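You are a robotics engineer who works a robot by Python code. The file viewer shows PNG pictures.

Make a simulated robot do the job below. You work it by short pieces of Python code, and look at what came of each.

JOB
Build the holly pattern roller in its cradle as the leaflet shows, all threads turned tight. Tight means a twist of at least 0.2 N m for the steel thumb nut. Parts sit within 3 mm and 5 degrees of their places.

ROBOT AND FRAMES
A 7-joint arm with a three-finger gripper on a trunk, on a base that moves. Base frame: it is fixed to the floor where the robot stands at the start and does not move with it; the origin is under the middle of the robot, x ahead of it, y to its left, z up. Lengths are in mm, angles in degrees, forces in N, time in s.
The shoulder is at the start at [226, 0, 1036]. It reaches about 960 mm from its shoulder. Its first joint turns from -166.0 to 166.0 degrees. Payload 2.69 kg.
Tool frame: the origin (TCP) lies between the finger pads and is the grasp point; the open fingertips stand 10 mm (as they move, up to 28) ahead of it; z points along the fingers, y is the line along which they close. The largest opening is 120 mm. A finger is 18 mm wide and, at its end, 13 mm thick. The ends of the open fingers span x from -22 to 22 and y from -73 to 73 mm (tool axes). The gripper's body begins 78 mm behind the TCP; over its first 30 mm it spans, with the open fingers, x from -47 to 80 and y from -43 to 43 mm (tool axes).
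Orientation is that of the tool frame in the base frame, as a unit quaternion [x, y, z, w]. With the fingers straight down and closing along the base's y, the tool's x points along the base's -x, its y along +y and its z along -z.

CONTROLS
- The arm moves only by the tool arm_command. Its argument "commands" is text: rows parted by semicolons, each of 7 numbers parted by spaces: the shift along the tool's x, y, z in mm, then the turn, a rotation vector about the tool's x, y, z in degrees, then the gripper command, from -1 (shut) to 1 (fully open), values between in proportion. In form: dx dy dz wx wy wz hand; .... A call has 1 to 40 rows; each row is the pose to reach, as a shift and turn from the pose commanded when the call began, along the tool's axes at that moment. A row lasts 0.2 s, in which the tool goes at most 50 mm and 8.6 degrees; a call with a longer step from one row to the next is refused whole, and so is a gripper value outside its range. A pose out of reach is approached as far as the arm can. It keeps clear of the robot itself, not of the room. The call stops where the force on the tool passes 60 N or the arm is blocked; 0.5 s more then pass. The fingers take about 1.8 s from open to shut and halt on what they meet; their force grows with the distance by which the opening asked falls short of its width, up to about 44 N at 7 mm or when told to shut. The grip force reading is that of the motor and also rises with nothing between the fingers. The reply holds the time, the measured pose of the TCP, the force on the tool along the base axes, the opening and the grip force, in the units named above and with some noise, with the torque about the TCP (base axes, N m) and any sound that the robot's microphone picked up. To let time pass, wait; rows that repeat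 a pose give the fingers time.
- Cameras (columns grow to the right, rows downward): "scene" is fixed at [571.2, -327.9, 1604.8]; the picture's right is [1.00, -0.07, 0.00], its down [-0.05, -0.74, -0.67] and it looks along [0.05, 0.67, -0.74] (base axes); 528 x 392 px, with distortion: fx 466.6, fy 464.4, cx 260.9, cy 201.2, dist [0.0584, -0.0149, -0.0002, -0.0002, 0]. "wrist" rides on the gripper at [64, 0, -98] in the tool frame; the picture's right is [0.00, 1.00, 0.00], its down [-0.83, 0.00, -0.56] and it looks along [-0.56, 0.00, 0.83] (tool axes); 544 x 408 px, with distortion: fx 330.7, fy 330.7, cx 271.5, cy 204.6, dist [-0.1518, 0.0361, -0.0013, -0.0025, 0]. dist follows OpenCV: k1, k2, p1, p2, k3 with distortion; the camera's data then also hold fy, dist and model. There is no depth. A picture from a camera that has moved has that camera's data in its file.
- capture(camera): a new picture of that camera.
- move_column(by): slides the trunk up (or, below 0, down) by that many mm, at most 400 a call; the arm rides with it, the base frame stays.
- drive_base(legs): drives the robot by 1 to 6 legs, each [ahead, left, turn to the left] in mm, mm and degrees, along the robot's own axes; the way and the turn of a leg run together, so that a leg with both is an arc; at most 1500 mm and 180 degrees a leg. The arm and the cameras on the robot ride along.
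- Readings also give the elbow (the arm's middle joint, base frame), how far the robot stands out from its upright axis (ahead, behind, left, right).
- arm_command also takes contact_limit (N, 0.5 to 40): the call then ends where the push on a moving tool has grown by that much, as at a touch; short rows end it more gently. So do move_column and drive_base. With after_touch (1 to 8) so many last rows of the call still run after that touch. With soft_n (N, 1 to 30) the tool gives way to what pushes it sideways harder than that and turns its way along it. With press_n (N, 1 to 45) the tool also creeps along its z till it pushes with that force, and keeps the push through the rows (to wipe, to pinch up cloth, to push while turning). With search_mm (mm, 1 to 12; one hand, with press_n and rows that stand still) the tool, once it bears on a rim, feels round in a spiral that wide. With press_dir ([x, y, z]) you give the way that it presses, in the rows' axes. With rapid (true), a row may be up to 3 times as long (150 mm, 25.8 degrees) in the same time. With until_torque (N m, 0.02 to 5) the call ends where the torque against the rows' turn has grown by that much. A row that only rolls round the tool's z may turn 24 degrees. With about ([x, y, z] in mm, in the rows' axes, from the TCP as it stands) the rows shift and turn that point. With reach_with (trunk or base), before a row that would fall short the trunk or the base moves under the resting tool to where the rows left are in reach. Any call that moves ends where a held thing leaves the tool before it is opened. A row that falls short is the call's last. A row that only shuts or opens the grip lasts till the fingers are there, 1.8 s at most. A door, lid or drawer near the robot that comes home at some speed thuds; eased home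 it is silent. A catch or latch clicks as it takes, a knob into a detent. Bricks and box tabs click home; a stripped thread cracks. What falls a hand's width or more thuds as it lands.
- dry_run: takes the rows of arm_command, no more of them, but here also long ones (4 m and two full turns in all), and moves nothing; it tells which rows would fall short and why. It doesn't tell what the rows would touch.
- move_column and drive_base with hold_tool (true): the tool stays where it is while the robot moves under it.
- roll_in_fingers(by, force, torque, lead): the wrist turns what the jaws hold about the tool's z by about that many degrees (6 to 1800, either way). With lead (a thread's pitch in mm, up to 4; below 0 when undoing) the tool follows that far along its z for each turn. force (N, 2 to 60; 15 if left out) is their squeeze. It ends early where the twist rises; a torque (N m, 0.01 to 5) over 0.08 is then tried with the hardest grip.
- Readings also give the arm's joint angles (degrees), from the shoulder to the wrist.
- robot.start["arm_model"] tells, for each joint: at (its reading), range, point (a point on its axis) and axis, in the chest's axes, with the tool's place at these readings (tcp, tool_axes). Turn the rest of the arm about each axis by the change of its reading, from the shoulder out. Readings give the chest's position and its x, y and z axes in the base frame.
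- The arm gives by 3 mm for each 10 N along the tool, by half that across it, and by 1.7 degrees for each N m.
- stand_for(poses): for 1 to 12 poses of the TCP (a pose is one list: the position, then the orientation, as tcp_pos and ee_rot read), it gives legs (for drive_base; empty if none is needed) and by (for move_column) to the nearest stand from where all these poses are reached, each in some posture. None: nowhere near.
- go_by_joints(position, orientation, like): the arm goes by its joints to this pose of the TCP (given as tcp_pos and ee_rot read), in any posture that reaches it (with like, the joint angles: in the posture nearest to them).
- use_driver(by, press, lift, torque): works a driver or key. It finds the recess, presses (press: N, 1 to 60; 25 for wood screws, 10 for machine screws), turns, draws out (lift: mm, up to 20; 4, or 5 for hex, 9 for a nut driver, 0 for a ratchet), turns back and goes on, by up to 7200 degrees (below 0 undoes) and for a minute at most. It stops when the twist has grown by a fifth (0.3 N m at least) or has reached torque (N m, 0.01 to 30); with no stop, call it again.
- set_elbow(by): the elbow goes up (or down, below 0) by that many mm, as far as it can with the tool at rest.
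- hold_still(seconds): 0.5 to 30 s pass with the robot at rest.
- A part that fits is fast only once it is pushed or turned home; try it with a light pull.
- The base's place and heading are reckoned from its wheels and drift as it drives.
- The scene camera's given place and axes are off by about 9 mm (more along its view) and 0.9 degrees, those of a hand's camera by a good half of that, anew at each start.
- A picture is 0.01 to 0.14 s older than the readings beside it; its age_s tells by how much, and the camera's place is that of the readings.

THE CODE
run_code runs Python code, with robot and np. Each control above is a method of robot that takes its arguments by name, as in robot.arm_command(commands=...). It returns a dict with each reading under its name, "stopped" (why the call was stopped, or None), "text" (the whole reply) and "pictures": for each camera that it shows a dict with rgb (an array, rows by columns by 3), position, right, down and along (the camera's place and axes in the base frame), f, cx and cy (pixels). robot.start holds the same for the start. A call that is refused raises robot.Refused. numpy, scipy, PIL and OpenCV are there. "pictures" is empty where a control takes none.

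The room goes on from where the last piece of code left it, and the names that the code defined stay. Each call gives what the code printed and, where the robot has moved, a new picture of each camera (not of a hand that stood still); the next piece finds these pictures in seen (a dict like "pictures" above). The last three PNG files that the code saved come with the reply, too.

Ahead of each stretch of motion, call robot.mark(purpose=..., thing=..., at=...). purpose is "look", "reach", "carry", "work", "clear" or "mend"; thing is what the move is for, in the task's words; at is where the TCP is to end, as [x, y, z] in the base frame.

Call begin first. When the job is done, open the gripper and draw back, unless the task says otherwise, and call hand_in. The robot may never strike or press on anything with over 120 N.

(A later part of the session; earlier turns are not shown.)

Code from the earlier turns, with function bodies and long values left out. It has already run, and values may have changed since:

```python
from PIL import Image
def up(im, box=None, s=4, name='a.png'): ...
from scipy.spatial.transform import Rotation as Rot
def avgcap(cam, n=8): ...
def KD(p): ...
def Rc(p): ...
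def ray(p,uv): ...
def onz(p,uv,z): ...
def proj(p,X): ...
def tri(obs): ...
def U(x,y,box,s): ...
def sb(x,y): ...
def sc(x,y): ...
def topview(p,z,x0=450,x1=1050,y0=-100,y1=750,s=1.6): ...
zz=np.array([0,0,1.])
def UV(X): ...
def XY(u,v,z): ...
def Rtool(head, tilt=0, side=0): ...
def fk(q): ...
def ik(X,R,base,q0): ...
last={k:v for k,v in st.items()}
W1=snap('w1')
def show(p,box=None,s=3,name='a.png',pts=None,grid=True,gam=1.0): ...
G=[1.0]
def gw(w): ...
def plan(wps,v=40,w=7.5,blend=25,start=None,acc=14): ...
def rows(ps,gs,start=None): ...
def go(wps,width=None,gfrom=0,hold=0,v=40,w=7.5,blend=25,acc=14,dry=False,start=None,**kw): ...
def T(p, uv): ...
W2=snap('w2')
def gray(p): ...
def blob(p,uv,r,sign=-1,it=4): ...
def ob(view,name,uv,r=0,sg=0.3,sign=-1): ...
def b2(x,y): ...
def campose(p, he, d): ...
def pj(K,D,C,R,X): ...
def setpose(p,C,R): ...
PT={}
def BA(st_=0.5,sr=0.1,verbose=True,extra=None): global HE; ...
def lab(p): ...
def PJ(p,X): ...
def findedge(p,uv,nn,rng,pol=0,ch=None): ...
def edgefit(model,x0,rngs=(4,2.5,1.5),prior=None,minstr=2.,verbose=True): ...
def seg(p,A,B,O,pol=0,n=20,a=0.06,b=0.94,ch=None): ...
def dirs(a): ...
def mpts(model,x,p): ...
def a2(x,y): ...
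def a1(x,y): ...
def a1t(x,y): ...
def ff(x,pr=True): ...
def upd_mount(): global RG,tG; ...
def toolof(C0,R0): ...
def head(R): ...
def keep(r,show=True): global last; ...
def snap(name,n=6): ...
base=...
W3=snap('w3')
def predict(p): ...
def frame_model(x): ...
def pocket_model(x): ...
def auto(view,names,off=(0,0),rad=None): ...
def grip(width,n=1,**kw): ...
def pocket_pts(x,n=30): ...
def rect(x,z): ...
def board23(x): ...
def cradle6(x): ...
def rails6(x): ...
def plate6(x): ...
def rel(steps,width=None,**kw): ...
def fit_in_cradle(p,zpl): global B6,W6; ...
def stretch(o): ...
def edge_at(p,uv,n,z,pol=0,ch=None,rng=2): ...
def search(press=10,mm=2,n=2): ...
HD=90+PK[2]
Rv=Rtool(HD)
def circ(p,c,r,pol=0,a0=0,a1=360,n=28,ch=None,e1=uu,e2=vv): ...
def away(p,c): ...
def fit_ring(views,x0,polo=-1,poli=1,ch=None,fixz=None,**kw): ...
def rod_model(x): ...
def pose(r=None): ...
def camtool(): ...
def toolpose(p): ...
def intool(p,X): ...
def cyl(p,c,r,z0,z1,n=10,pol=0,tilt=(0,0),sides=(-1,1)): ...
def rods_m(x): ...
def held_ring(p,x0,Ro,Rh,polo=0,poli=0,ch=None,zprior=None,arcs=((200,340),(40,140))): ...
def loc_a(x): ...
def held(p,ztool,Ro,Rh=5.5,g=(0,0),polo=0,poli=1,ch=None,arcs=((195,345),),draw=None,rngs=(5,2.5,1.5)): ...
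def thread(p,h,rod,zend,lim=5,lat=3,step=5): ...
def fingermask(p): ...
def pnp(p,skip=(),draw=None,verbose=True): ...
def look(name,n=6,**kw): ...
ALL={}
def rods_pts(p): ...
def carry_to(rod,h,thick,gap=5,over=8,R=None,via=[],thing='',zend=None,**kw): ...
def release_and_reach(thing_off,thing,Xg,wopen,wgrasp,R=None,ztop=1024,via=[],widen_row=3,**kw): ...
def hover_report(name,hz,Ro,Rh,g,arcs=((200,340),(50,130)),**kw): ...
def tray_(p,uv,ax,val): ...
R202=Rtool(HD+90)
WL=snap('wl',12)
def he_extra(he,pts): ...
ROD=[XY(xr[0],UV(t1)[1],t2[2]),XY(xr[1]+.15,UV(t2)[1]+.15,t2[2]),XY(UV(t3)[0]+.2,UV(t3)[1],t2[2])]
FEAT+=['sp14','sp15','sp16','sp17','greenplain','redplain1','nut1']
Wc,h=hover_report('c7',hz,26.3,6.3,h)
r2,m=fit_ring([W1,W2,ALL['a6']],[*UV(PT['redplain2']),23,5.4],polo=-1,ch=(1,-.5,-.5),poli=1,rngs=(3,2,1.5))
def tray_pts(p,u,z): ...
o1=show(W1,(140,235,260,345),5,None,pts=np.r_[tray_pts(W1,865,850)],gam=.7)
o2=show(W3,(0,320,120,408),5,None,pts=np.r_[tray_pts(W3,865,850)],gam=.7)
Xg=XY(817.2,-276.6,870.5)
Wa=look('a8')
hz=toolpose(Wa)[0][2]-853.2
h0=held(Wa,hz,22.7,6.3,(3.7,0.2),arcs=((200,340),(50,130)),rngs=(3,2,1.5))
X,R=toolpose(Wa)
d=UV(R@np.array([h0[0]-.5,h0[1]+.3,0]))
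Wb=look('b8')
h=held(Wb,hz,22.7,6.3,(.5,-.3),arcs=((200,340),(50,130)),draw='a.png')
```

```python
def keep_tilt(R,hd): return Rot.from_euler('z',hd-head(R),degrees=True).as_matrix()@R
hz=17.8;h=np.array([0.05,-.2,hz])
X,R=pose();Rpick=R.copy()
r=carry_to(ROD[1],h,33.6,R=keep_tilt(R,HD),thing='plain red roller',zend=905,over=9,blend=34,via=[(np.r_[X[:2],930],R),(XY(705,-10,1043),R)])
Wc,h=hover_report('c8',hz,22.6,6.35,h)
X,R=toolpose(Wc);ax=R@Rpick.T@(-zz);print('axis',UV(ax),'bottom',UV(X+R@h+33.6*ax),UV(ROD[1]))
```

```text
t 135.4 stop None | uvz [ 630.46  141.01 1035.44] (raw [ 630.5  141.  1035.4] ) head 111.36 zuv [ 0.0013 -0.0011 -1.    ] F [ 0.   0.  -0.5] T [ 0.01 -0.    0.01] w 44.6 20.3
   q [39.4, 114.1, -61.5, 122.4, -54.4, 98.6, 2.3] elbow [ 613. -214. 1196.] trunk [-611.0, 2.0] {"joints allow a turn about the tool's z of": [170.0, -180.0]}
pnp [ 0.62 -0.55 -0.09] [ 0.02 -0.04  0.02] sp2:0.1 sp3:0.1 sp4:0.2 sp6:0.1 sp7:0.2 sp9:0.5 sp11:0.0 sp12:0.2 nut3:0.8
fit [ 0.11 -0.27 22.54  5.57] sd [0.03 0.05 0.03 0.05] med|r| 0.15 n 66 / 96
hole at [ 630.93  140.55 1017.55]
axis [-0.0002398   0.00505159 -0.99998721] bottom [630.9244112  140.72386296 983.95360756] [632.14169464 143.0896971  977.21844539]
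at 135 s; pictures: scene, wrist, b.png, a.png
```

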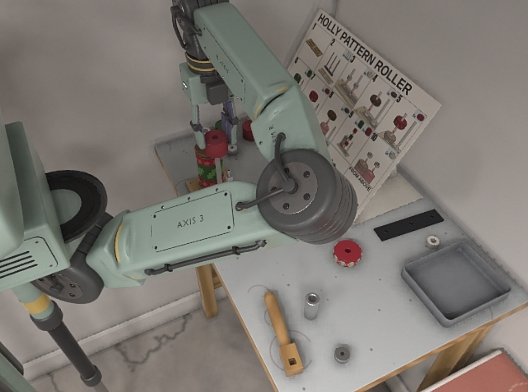

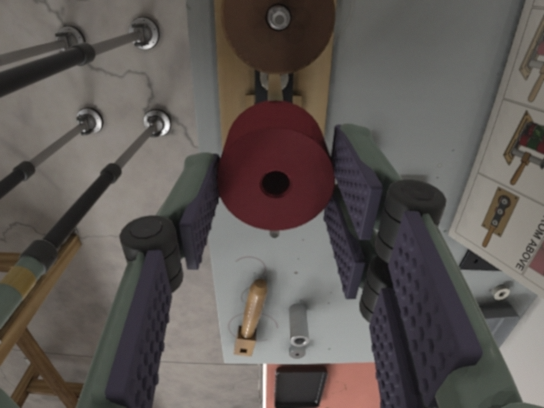

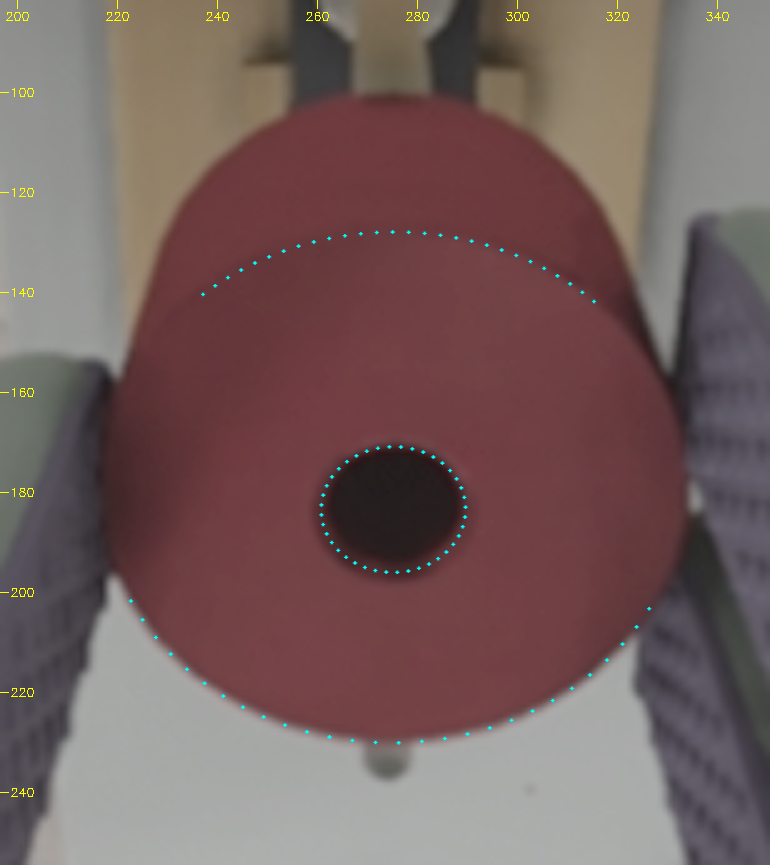

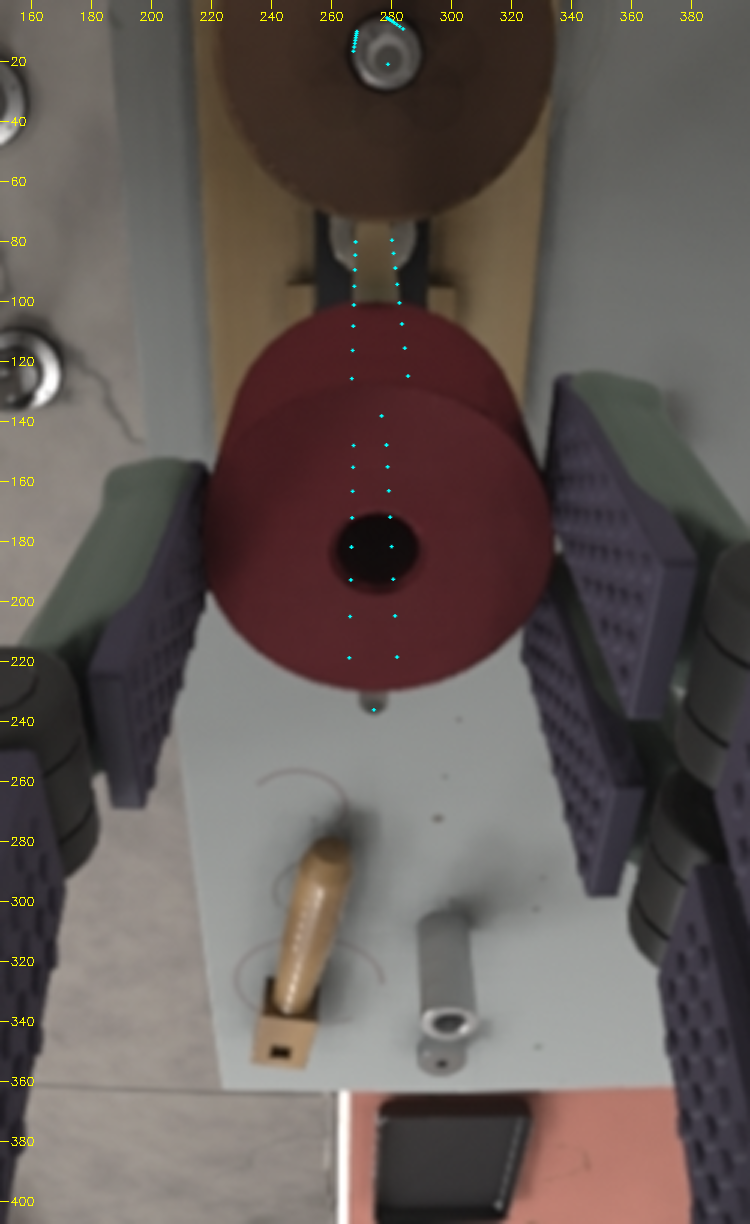

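```python
print(UV(onz(Wc,(278.6,19.3),977.2)))
ROD[0]+=XY(0,.4,0);ROD[1]+=XY(0,.4,0);ROD[2]+=XY(0,.4,0)
r=thread(Wc,h+[.15,0,0],ROD[1],906,lat=4)
g1,m=fit_ring([WL],[*UV(PT['greenplain']),22.6,6],fixz=UV(PT['greenplain'])[2],ch=(-.5,1,-.5),rngs=(3,2,1.5))
q=np.array(last['joint angles'])
for X_,R_ in [(XY(731.2,351.7,880),R202),(XY(795.8,330.4,871),R202),(XY(675.2,338.9,891),R202)]:
    q,e,pts=ik(X_,R_,base,q);d=UV(pts[5]-pts[3]);print(q.round(0),UV(pts[3]).round(0),np.degrees(np.arctan2(d[1],d[0])))
```

```text
[632.28759252 196.30191351 977.2       ]
corr [1.21 2.79] dz -129.4
t 141.4 stop None | uvz [631.57 143.48 907.13] (raw [631.2 143.2 907. ] ) head 111.40 zuv [ 0.0009 -0.0002 -1.    ] F [0.6 0.9 0. ] T [-0.06 -0.01  0.  ] w 44.6 20.3
   q [38.5, 107.2, -77.7, 132.8, -69.2, 87.0, 6.0] elbow [ 633. -218. 1149.] trunk [-611.0, 2.0] {"joints allow a turn about the tool's z of": [170.0, -180.0]}
fit [731.26 351.79 863.43  22.98   5.51] sd [0.13 0.08 0.02 0.12 0.08] med|r| 0.17 n 57 / 56
[  2.  99. -88.  92. -80.  92. -89.] [ 700.   -8. 1096.] 84.97698832947083
[  3.  98. -89.  83. -82.  92. -99.] [ 701.  -18. 1088.] 74.85858075152483
[  4. 101. -86. 102. -78.  92. -80.] [ 698.  -22. 1108.] 93.62517207606881
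at 141 s; pictures: scene, wrist
```

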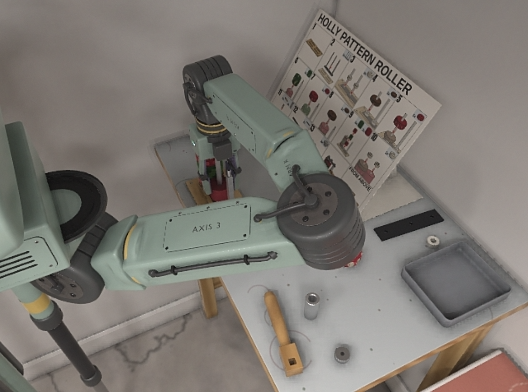

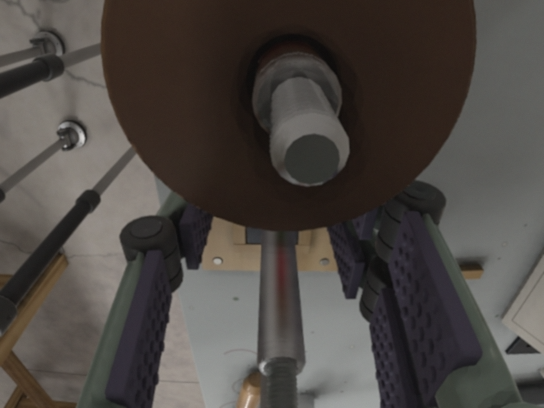

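```python
Xg=XY(731.2,351.7,880);FEAT.remove('greenplain')
X,R=pose()
go([(np.r_[X[:2],1024],Rv),(XY(715,290,1020),Rtool(HD+82)),(np.r_[Xg[:2],950],R202),(Xg,R202)],dry=True)
r=release_and_reach('plain red roller','plain green roller',Xg,53,53,R=R202,via=[(XY(715,290,1020),Rtool(HD+82)),(np.r_[Xg[:2],945],R202)],blend=28)
Wa=look('a9');hz=toolpose(Wa)[0][2]-863.4
h0=held(Wa,hz,22.6,6.2,intool(Wa,PT['greenplain'])[:2],arcs=((200,340),(50,130)),draw='a.png')
```

```text
20 every row is in reach
t 142.0 stop None | uvz [631.52 143.37 906.94] (raw [631.2 143.1 906.8] ) head 111.40 zuv [ 0.0008 -0.0003 -1.    ] F [-0.1  0.1 -0.5] T [-0.   -0.03  0.01] w 52.7 0.0
   q [38.5, 107.3, -77.7, 132.8, -69.2, 87.0, 6.0] elbow [ 633. -218. 1149.] trunk [-611.0, 2.0] {"joints allow a turn about the tool's z of": [170.0, -180.0]}
t 146.6 stop None | uvz [730.23 350.67 878.24] (raw [730.5 349.6 878.1] ) head 201.58 zuv [-0.0023 -0.0015 -1.    ] F [-0.  1.  0.] T [-0.01 -0.01 -0.01] w 52.7 0.1
   q [1.6, 97.2, -85.2, 92.3, -82.4, 94.5, -88.5] elbow [ 702.   -9. 1082.] trunk [-611.0, 2.0] {"joints allow a turn about the tool's z of": [270.0, -80.0]}
pnp [-0.87  0.42  0.3 ] [ 0.01  0.02 -0.  ] sp13:0.1 sp15:0.0 redplain1:0.3 nut1:0.7
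fit [-2.    0.97 23.    5.32] sd [0.03 0.03 0.03 0.04] med|r| 0.18 n 89 / 96
at 147 s; pictures: scene, wrist, b.png, a.png
```

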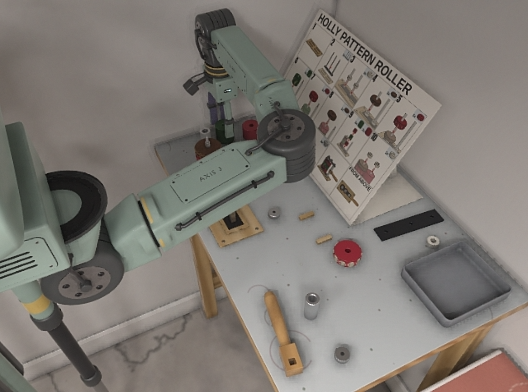

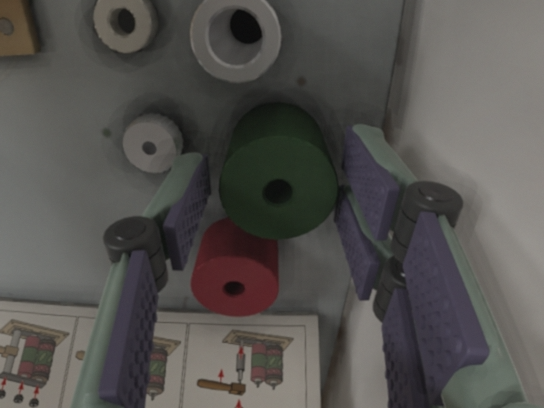

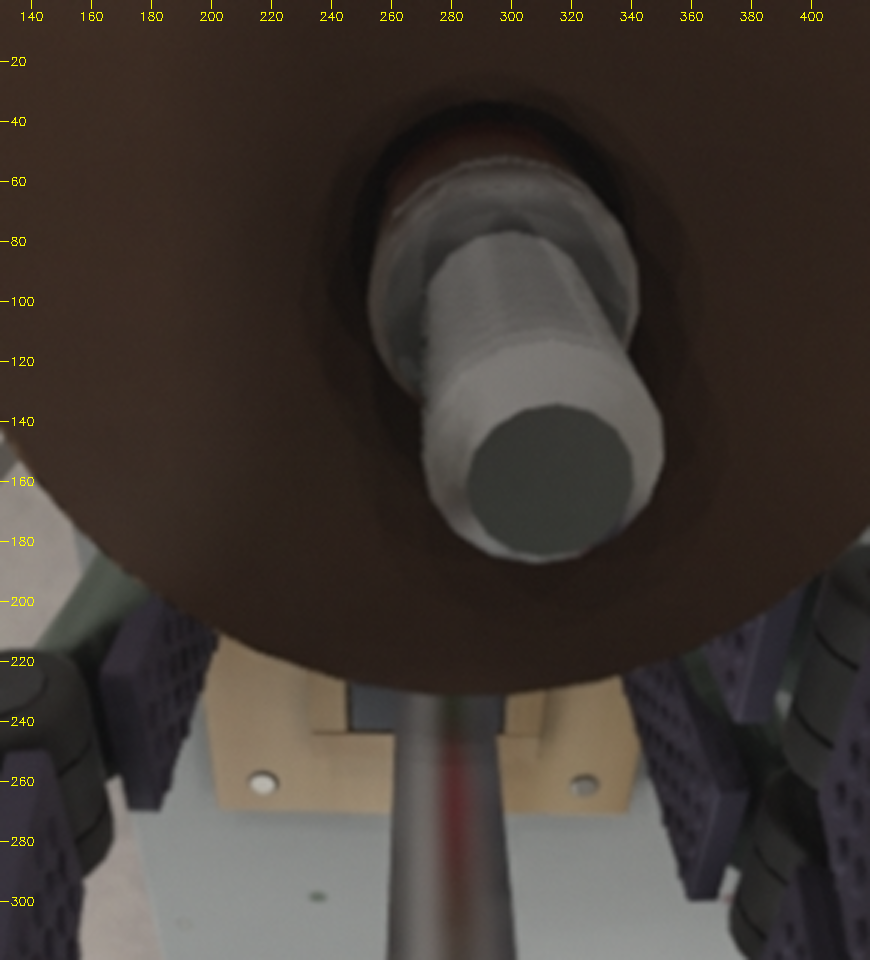

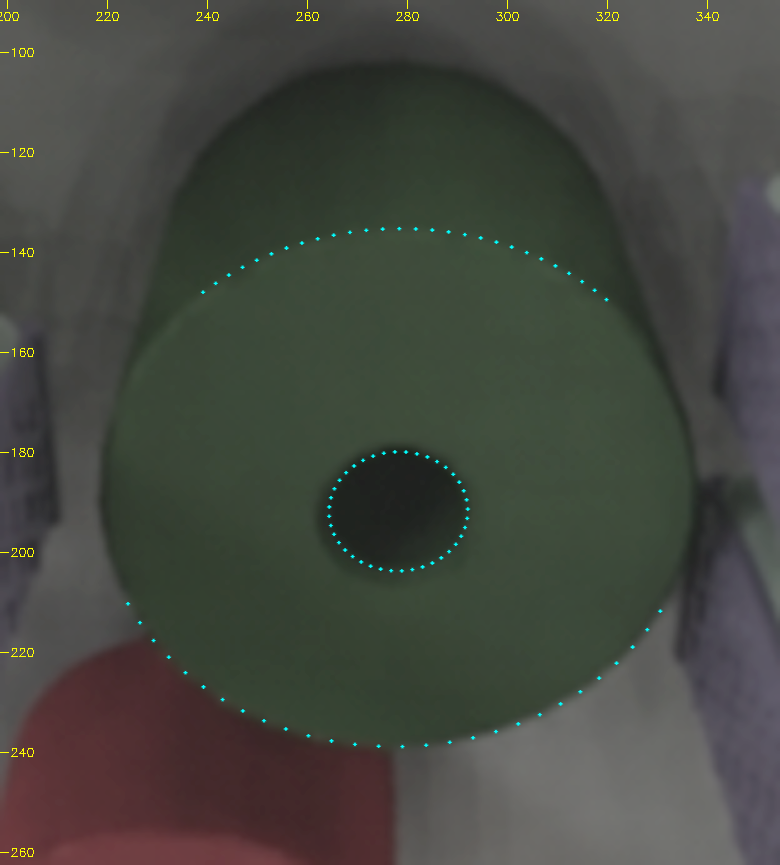

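```python
def centre_grip(p,h0,width,aim=(0.3,-.3)):
    X,R=toolpose(p);d=UV(R@np.array([h0[0]-aim[0],h0[1]-aim[1],0]));w0=60*(G[0]+1)
    if np.hypot(d[0],d[1])<1.2: return grip(width)
    return rel([(d[0],d[1],0,0,w0),(d[0],d[1],0,0,width)])
r=centre_grip(Wa,h0+[-.4,0,0],40.5)
Wb=look('b9');hz=toolpose(Wb)[0][2]-863.4;h=held(Wb,hz,22.6,6.3,(.3,-.3),arcs=((200,340),(50,130)))
X,R=pose();Rpick=R.copy()
r=carry_to(ROD[1],h,43.8,R=keep_tilt(R,HD),thing='plain green roller',zend=932,over=9,blend=30,via=[(np.r_[X[:2],935],R),(XY(715,285,1045),keep_tilt(R,HD+80))])
Wc,h=hover_report('c9',hz,22.6,6.35,h)
X,R=toolpose(Wc);ax=R@Rpick.T@(-zz);print('axis',UV(ax),'bottom',UV(X+R@h+43.8*ax),UV(ROD[1]))
```

```text
t 147.5 stop None | uvz [732.55 352.69 879.09] (raw [733.  353.  878.8] ) head 201.60 zuv [-0.0023 -0.0015 -1.    ] F [ 0.3 -1.2  1.2] T [-0.    0.02 -0.01] w 45.3 21.2
   q [1.2, 97.2, -85.3, 91.5, -82.5, 94.6, -89.0] elbow [ 702.   -7. 1080.] trunk [-611.0, 2.0] {"joints allow a turn about the tool's z of": [270.0, -80.0]}
pnp [-0.29  0.35 -0.19] [ 0.02  0.01 -0.01] sp13:0.2 sp15:0.2 redplain1:0.2 nut1:0.7
fit [ 0.94  0.05 23.07  5.35] sd [0.03 0.03 0.03 0.03] med|r| 0.20 n 90 / 96
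t 151.5 stop None | uvz [ 631.47  143.7  1040.28] (raw [ 632.4  143.9 1039.9] ) head 111.21 zuv [ 0.0032 -0.0007 -1.    ] F [ 0.1 -0.1 -0.4] T [-0.03  0.01  0.01] w 45.3 20.7
   q [39.5, 115.4, -61.7, 121.5, -53.7, 98.0, 1.5] elbow [ 607. -213. 1208.] trunk [-611.0, 2.0] {"joints allow a turn about the tool's z of": [170.0, -180.0]}
pnp [ 1.3  -0.29  0.24] [ 0.03 -0.07  0.08] sp2:0.3 sp3:0.2 sp4:0.2 sp6:0.2 sp7:0.3 sp9:0.4 sp11:0.1 sp12:0.2 nut3:1.0
fit [ 0.43  0.03 22.63  6.31] sd [0.03 0.03 0.03 0.04] med|r| 0.14 n 70 / 96
hole at [ 633.09  143.82 1025.03]
axis [ 0.00602904 -0.00301559 -0.99997728] bottom [633.35510419 143.69187115 981.23006245] [632.14169464 143.4896971  977.21844539]
at 151 s; pictures: scene, wrist, b.png, a.png
```

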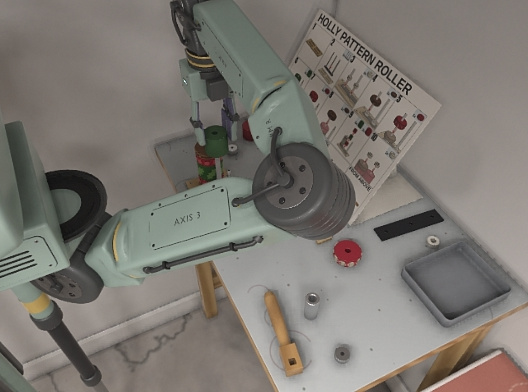

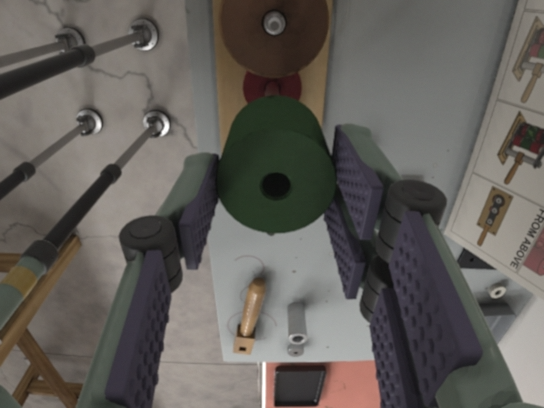

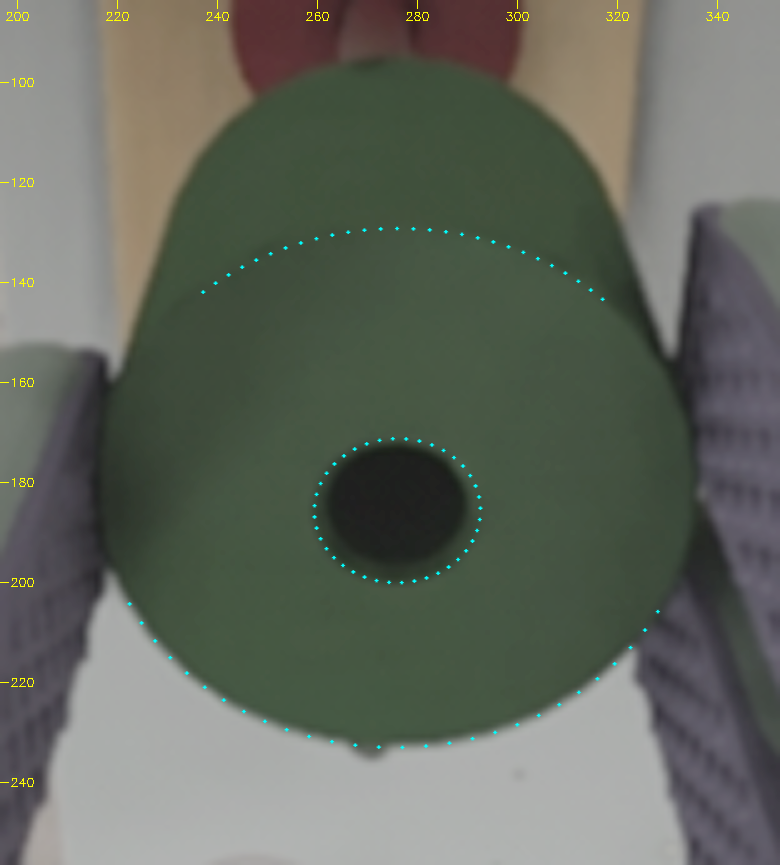

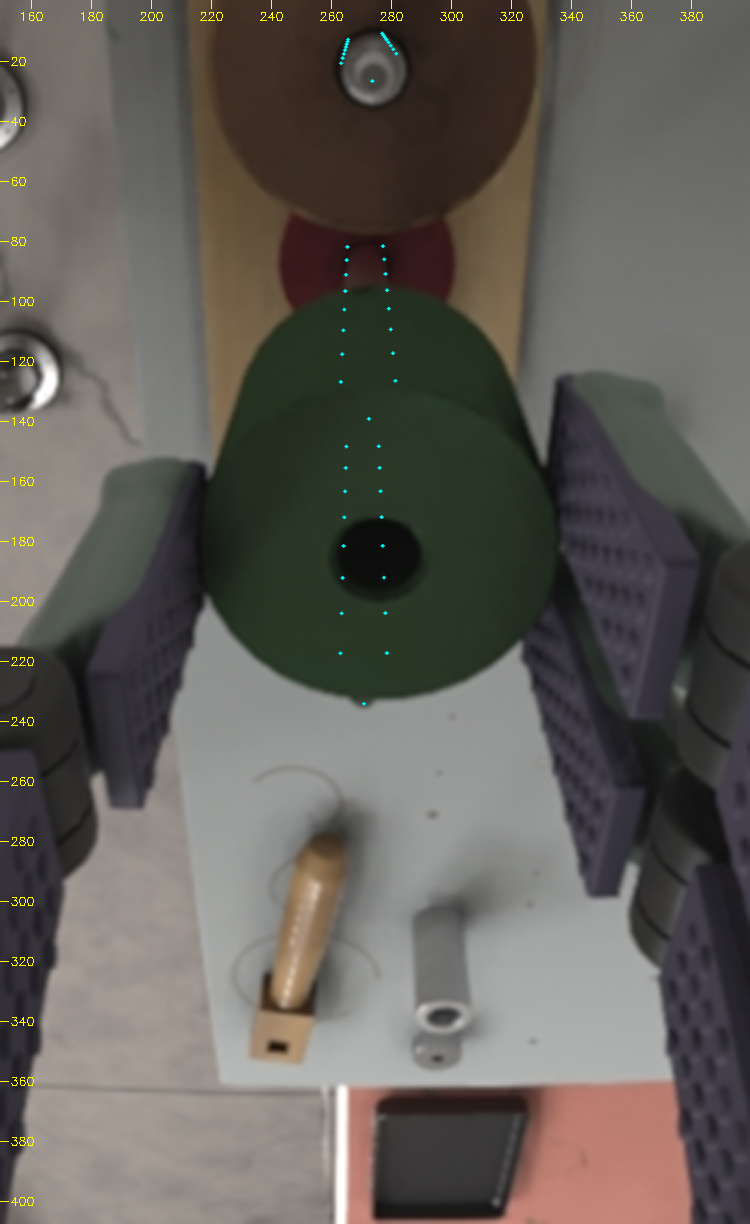

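```python
t1=onz(Wc,(274.2,25.3),977.2);print(UV(t1))
for i in range(3): ROD[i]+=XY(.1,.35,0)
r=thread(Wc,h+[-.1,.2,0],ROD[1],927,lat=3)
```

```text
[632.62745902 196.578248   977.2       ]
corr [-1.05  0.12] dz -113.5
t 157.1 stop stopped in row 25: the force on the tool changed by as much as was asked; the commanded pose now lies on the row's line, as far along as the tool got | uvz [631.37 143.75 934.  ] (raw [631.6 144.1 933.7] ) head 111.41 zuv [ 0.0033  0.0026 -1.    ] F [ 0.2 -0.8  2.3] T [ 0.03 -0.01  0.01] w 45.3 20.5
   q [38.1, 106.3, -72.7, 131.2, -66.7, 91.6, 6.3] elbow [ 635. -216. 1143.] trunk [-610.0, 3.0] {"joints allow a turn about the tool's z of": [170.0, -180.0], 'stopped in row 25': "the force on the tool changed by as much as was asked; the commanded pose now lies on the row's line, as far along as the tool got"}
at 157 s; pictures: scene, wrist
```

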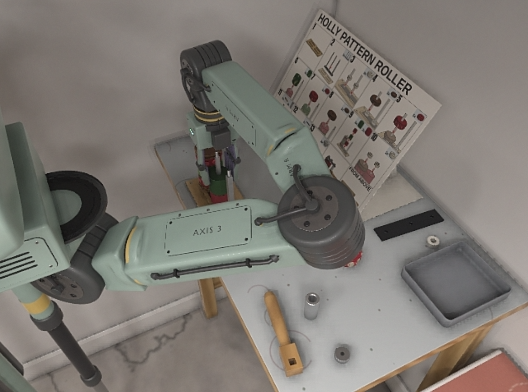

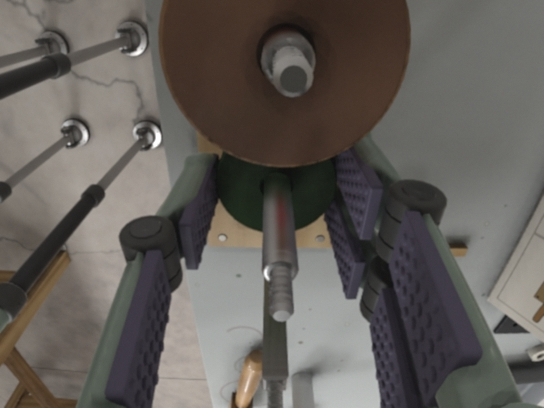

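```python
Xg=XY(795.8,330.4,870);FEAT.remove('redplain1')
r=release_and_reach('plain green roller','plain red roller',Xg,53,53,R=R202,via=[(XY(750,280,1020),Rtool(HD+82)),(np.r_[Xg[:2],945],R202)],blend=28)
Wa=look('a10');hz=toolpose(Wa)[0][2]-853.3
h0=held(Wa,hz,22.6,6.2,intool(Wa,PT['redplain1'])[:2],arcs=((200,340),(50,130)),draw='a.png')
```

```text
t 157.7 stop None | uvz [631.   143.42 933.79] (raw [631.2 143.7 933.5] ) head 111.41 zuv [ 0.003   0.0027 -1.    ] F [0.5 0.2 0.6] T [0.01 0.02 0.  ] w 53.2 0.1
   q [38.2, 106.3, -72.7, 131.3, -66.7, 91.6, 6.3] elbow [ 635. -217. 1143.] trunk [-610.0, 3.0] {"joints allow a turn about the tool's z of": [170.0, -180.0]}
t 162.1 stop None | uvz [796.25 329.59 869.3 ] (raw [796.6 329.4 869.3] ) head 200.89 zuv [-0.0034  0.0005 -1.    ] F [-0.6  0.2  0.6] T [0.   0.01 0.01] w 53.2 0.1
   q [3.4, 96.6, -87.0, 83.8, -83.6, 93.7, -98.4] elbow [ 704.  -18. 1077.] trunk [-610.0, 3.0] {"joints allow a turn about the tool's z of": [280.0, -70.0]}
pnp [-0.7   0.35 -0.39] [ 0.    0.03 -0.  ] sp17:0.1
fit [-0.47  1.11 23.19  5.33] sd [0.02 0.03 0.02 0.03] med|r| 0.15 n 93 / 96
at 162 s; pictures: scene, wrist, b.png, a.png
```

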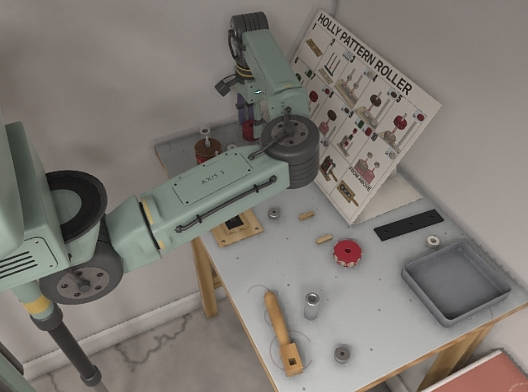

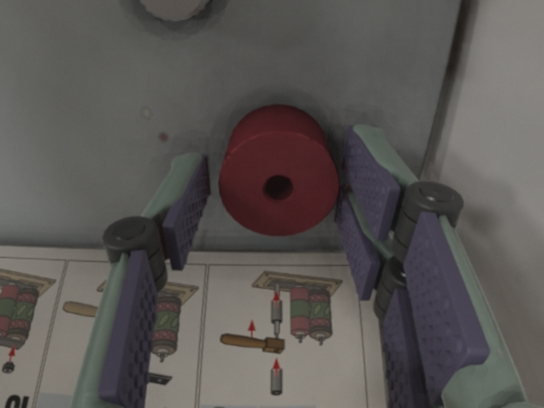

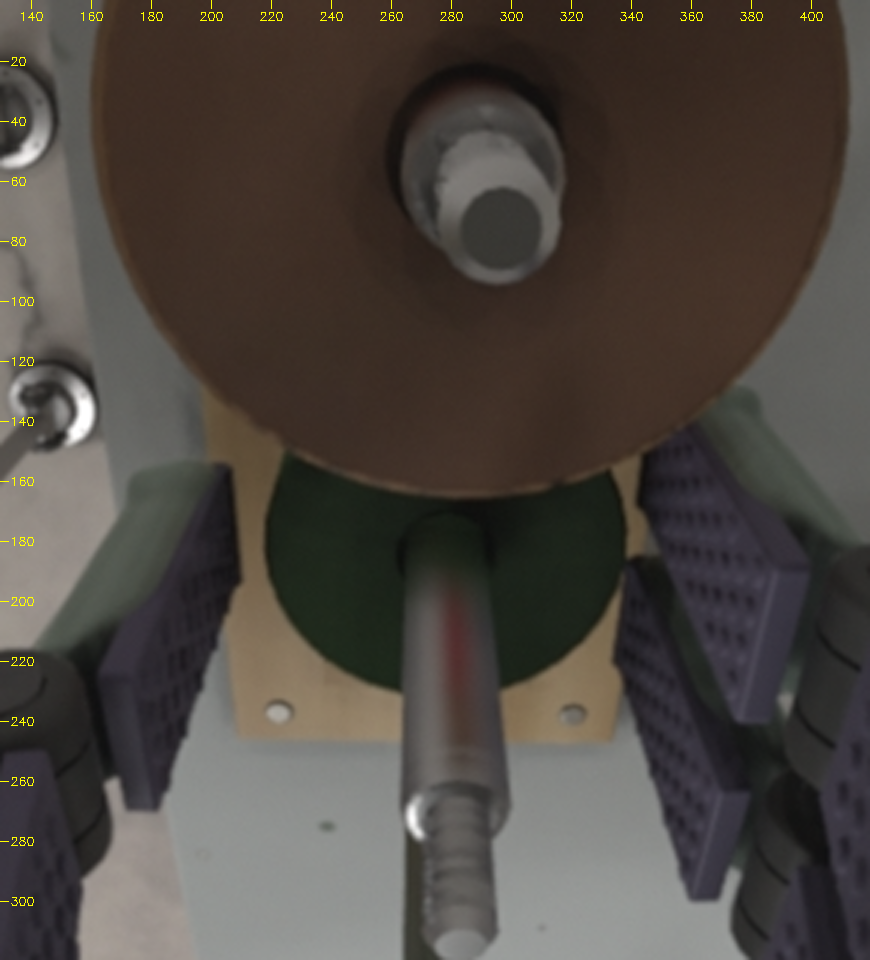

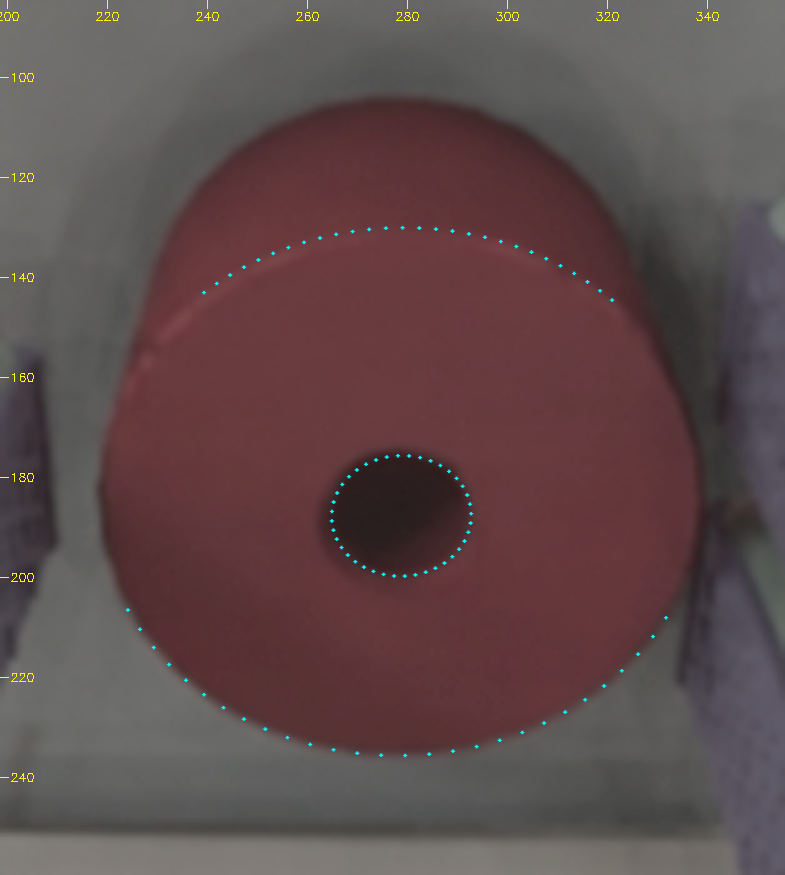

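```python
r=centre_grip(Wa,h0+[-.5,0,0],40.5)
Wb=look('b10');hz=toolpose(Wb)[0][2]-853.3;h=held(Wb,hz,22.6,6.3,(.3,-.3),arcs=((200,340),(50,130)))
X,R=pose();Rpick=R.copy()
r=carry_to(ROD[1],h-[.4,0,0],33.6,R=keep_tilt(R,HD),thing='plain red roller',zend=968,over=9,blend=30,via=[(np.r_[X[:2],925],R),(XY(750,275,1036),keep_tilt(R,HD+78))])
Wc,h=hover_report('c10',hz,22.6,6.35,h)
X,R=toolpose(Wc);ax=R@Rpick.T@(-zz);print('axis',UV(ax),'bottom',UV(X+R@h+33.6*ax),UV(ROD[1]))
```

```text
t 163.8 stop None | uvz [797.45 331.04 868.73] (raw [797.4 332.3 868.9] ) head 200.88 zuv [-0.003   0.0012 -1.    ] F [-0.6  0.4 -0.1] T [-0.01  0.02  0.01] w 44.8 20.8
   q [3.1, 96.6, -87.0, 83.2, -83.6, 93.7, -98.6] elbow [ 704.  -16. 1077.] trunk [-610.0, 3.0] {"joints allow a turn about the tool's z of": [280.0, -70.0]}
pnp [-0.16  0.19 -0.13] [0.   0.01 0.  ] sp17:0.0
fit [ 0.48  0.03 23.07  5.32] sd [0.03 0.03 0.02 0.03] med|r| 0.14 n 90 / 96
t 168.0 stop None | uvz [ 632.29  143.26 1030.62] (raw [ 632.   143.2 1031.2] ) head 111.84 zuv [ 0.0011  0.0004 -1.    ] F [-0.6  0.4 -0.7] T [ 0.01 -0.02  0.  ] w 44.8 21.0
   q [38.2, 112.9, -61.7, 122.2, -55.4, 99.4, 2.6] elbow [ 618. -209. 1190.] trunk [-610.0, 3.0] {"joints allow a turn about the tool's z of": [170.0, -180.0]}
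pnp [ 0.31 -0.26  0.41] [-0.02 -0.04  0.01] sp1:1.4 sp2:0.3 sp3:0.2 sp4:0.1 sp6:0.1 sp7:0.2 sp9:0.4 sp11:0.1 sp12:0.2 nut3:0.4
fit [ 0.01  0.05 22.69  6.35] sd [0.03 0.03 0.02 0.03] med|r| 0.11 n 78 / 96
hole at [ 632.73  142.96 1015.77]
axis [ 0.00040387 -0.00311883 -0.99999505] bottom [632.74140775 142.85299335 982.17109908] [632.24169464 143.8396971  977.21844539]
at 168 s; pictures: scene, wrist, b.png, a.png
```

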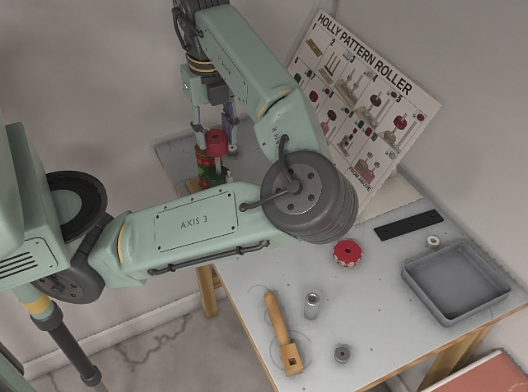

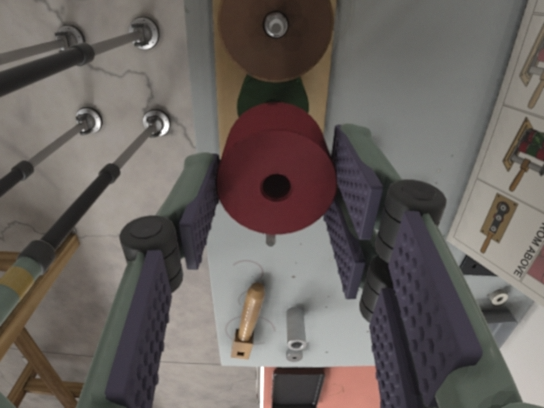

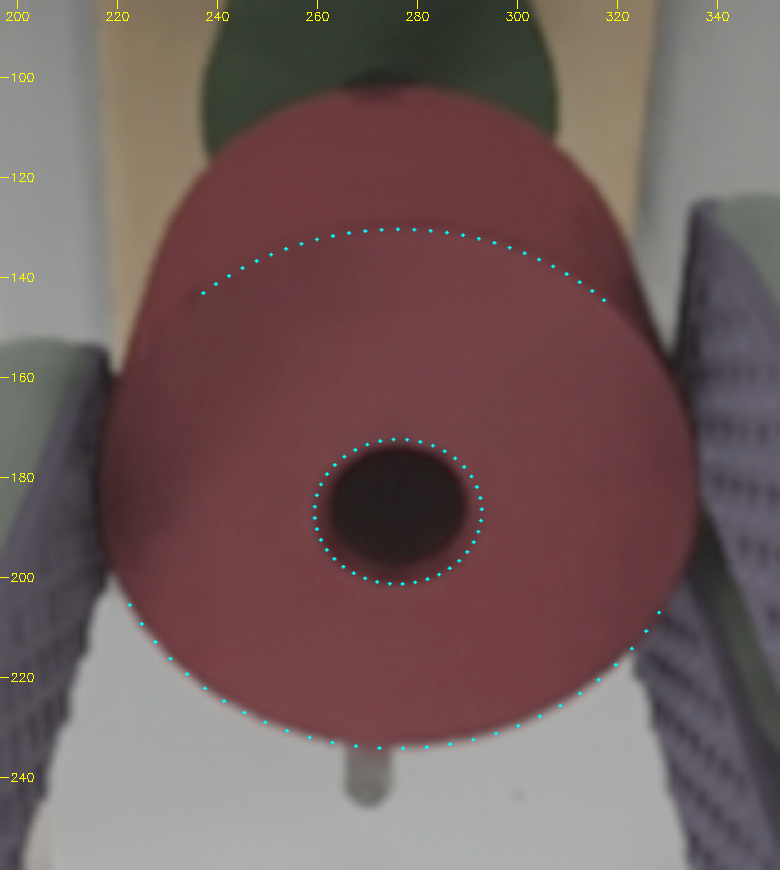

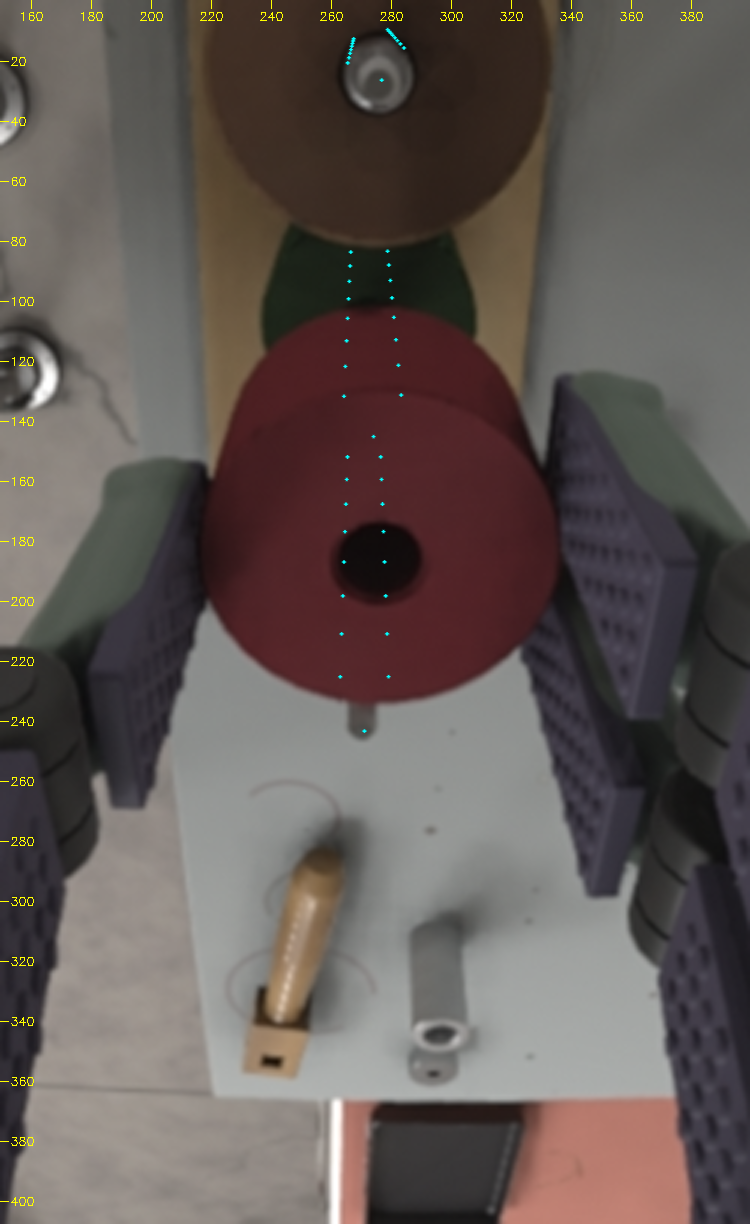

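```python
t1=onz(Wc,(276,27.8),977.2);print(UV(t1))
r=thread(Wc,h,t1+XY(-.15,-52.7,0),962,lat=3)
w1,m=fit_ring([WL,ALL['a9']],[*UV(PT['white1'])[:2],829.6,12,5.4],fixz=829.6,rngs=(3,2,1.5))
```

```text
[632.18582092 195.78991879 977.2       ]
corr [-0.69  0.13] dz -69.1
t 171.9 stop stopped in row 16: the force on the tool changed by as much as was asked; the commanded pose now lies on the row's line, as far along as the tool got | uvz [631.12 144.21 967.71] (raw [631.3 144.1 967.7] ) head 111.89 zuv [ 0.0016  0.0022 -1.    ] F [0.3 0.1 1. ] T [0.05 0.02 0.02] w 44.8 20.9
   q [38.5, 109.2, -68.8, 128.5, -62.0, 93.5, 4.4] elbow [ 628. -216. 1162.] trunk [-610.0, 3.0] {"joints allow a turn about the tool's z of": [170.0, -180.0], 'stopped in row 16': "the force on the tool changed by as much as was asked; the commanded pose now lies on the row's line, as far along as the tool got"}
fit [672.57 288.95 828.89  12.07   5.28] sd [0.04 0.06 0.14 0.05 0.03] med|r| 0.15 n 107 / 112
at 172 s; pictures: scene, wrist
```

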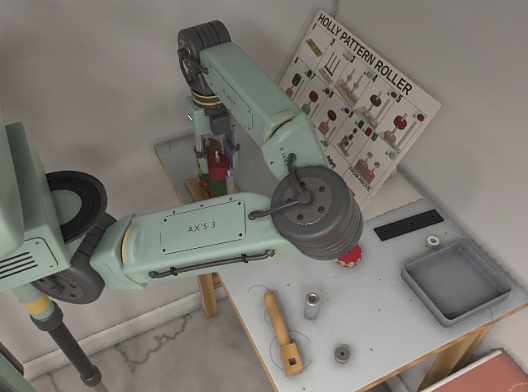

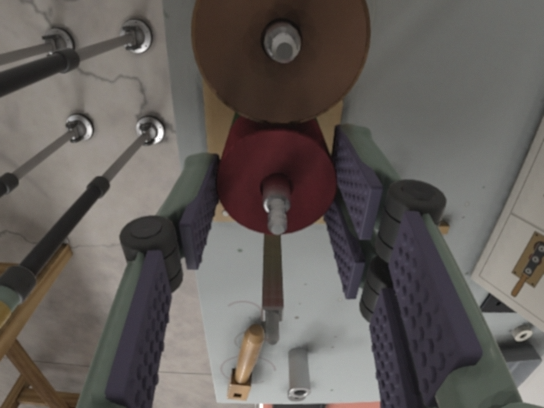

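```python
Xg=XY(672.4,288.9,849.5)
r=release_and_reach('plain red roller','white spacer',Xg,53,33,via=[(np.r_[Xg[:2],1020],Rv)],blend=28,widen_row=4)
Wa=look('a11');hz=toolpose(Wa)[0][2]-829.5
h0=held(Wa,hz,12.1,5.4,intool(Wa,XY(*w1[:3]))[:2],arcs=((195,345),),draw='a.png')
```

```text
t 172.4 stop None | uvz [632.68 143.25 967.14] (raw [633.1 143.4 966.9] ) head 111.82 zuv [ 0.0002  0.0024 -1.    ] F [-0.  -0.4 -0.1] T [-0.02  0.01 -0.04] w 52.8 0.1
   q [38.5, 109.1, -68.8, 128.4, -62.1, 93.6, 4.3] elbow [ 628. -215. 1164.] trunk [-610.0, 3.0] {"joints allow a turn about the tool's z of": [170.0, -180.0]}
t 175.2 stop None | uvz [672.96 289.92 848.32] (raw [672.9 289.3 848.9] ) head 110.92 zuv [ 0.0004 -0.0017 -1.    ] F [-1.2  0.5  0.3] T [-0.01 -0.01 -0.02] w 32.8 0.0
   q [11.7, 104.4, -92.1, 111.8, -77.3, 82.9, 9.9] elbow [ 694.  -67. 1124.] trunk [-610.0, 3.0] {"joints allow a turn about the tool's z of": [170.0, -180.0]}
pnp [-0.2  -0.13 -0.01] [-0.01  0.02 -0.01] scr3:0.8 scr4:0.7 sp14:0.1 sp16:0.5 sp17:0.1
fit [-0.43 -0.18 12.08  5.32] sd [0.04 0.04 0.05 0.03] med|r| 0.19 n 62 / 68
at 175 s; pictures: scene, wrist, b.png, a.png
```

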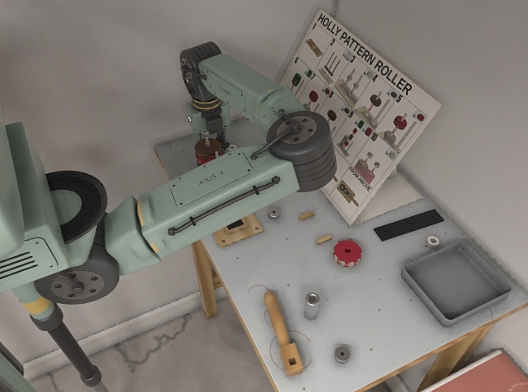

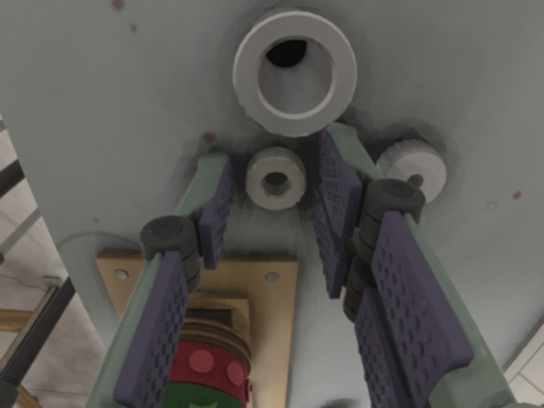

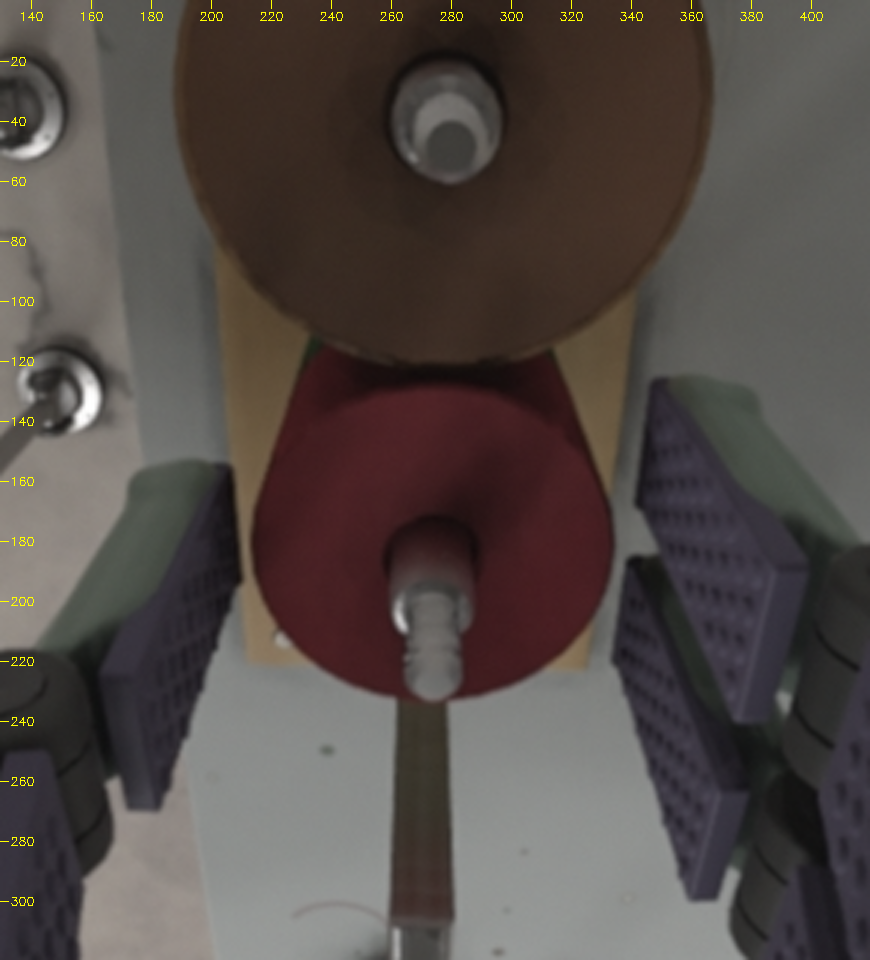

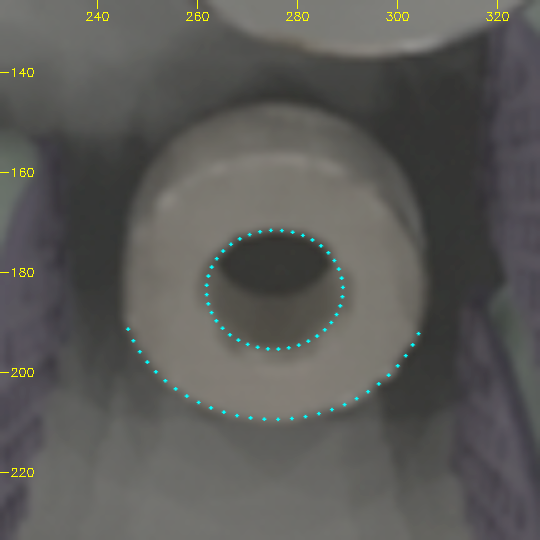

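```python
r=grip(18.5)
Wb=look('b11');hz=(hz+toolpose(Wb)[0][2]-829.5)/2+.3;h=held(Wb,hz,12.1,5.4,h0[:2],arcs=((195,345),))
ROD[0]=XY(632.3,196.1,977.2);ROD[1]=XY(632.1,143.4,977.2)
r=carry_to(ROD[0],h,10,thing='white spacer',zend=982,over=10,blend=26)
Wc,h=hover_report('c11',hz,12.1,5.4,h,arcs=((195,345),))
```

```text
t 176.4 stop None | uvz [672.89 289.86 848.42] (raw [672.8 289.2 849. ] ) head 110.92 zuv [ 0.0005 -0.0016 -1.    ] F [-0.1 -0.   0.2] T [-0.01 -0.01 -0.04] w 23.3 21.0
   q [11.7, 104.4, -92.0, 111.9, -77.3, 82.9, 10.0] elbow [ 694.  -67. 1124.] trunk [-610.0, 3.0] {"joints allow a turn about the tool's z of": [170.0, -180.0]}
pnp [-0.33 -0.08  0.05] [-0.    0.   -0.02] scr3:0.6 scr4:0.6 sp14:0.1 sp16:0.3 sp17:0.0 nut1:1.0
fit [-0.49 -0.12 12.26  5.33] sd [0.04 0.05 0.05 0.03] med|r| 0.16 n 62 / 68
t 178.7 stop None | uvz [ 632.6   194.8  1012.28] (raw [ 632.6  194.2 1011.8] ) head 111.45 zuv [ 0.0028  0.004  -1.    ] F [ 1.  -0.4  0.5] T [-0.    0.04  0.01] w 23.3 20.9
   q [27.5, 109.9, -65.6, 119.5, -60.5, 99.6, 9.3] elbow [ 653. -159. 1169.] trunk [-610.0, 3.0] {"joints allow a turn about the tool's z of": [170.0, -190.0]}
pnp [ 0.09 -0.07 -0.02] [ 0.01 -0.01 -0.01] scr3:0.3 scr4:0.1 sp2:0.2 sp3:0.3 sp4:0.3 sp6:0.1 sp7:0.1 sp9:1.2 sp10:0.0 sp11:0.2 sp12:0.1 nut3:0.7
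fit [-0.6  -0.12 12.26  5.26] sd [0.04 0.03 0.05 0.03] med|r| 0.10 n 58 / 68
hole at [632.64 194.21 993.08]
at 179 s; pictures: scene, wrist, b.png, a.png
```

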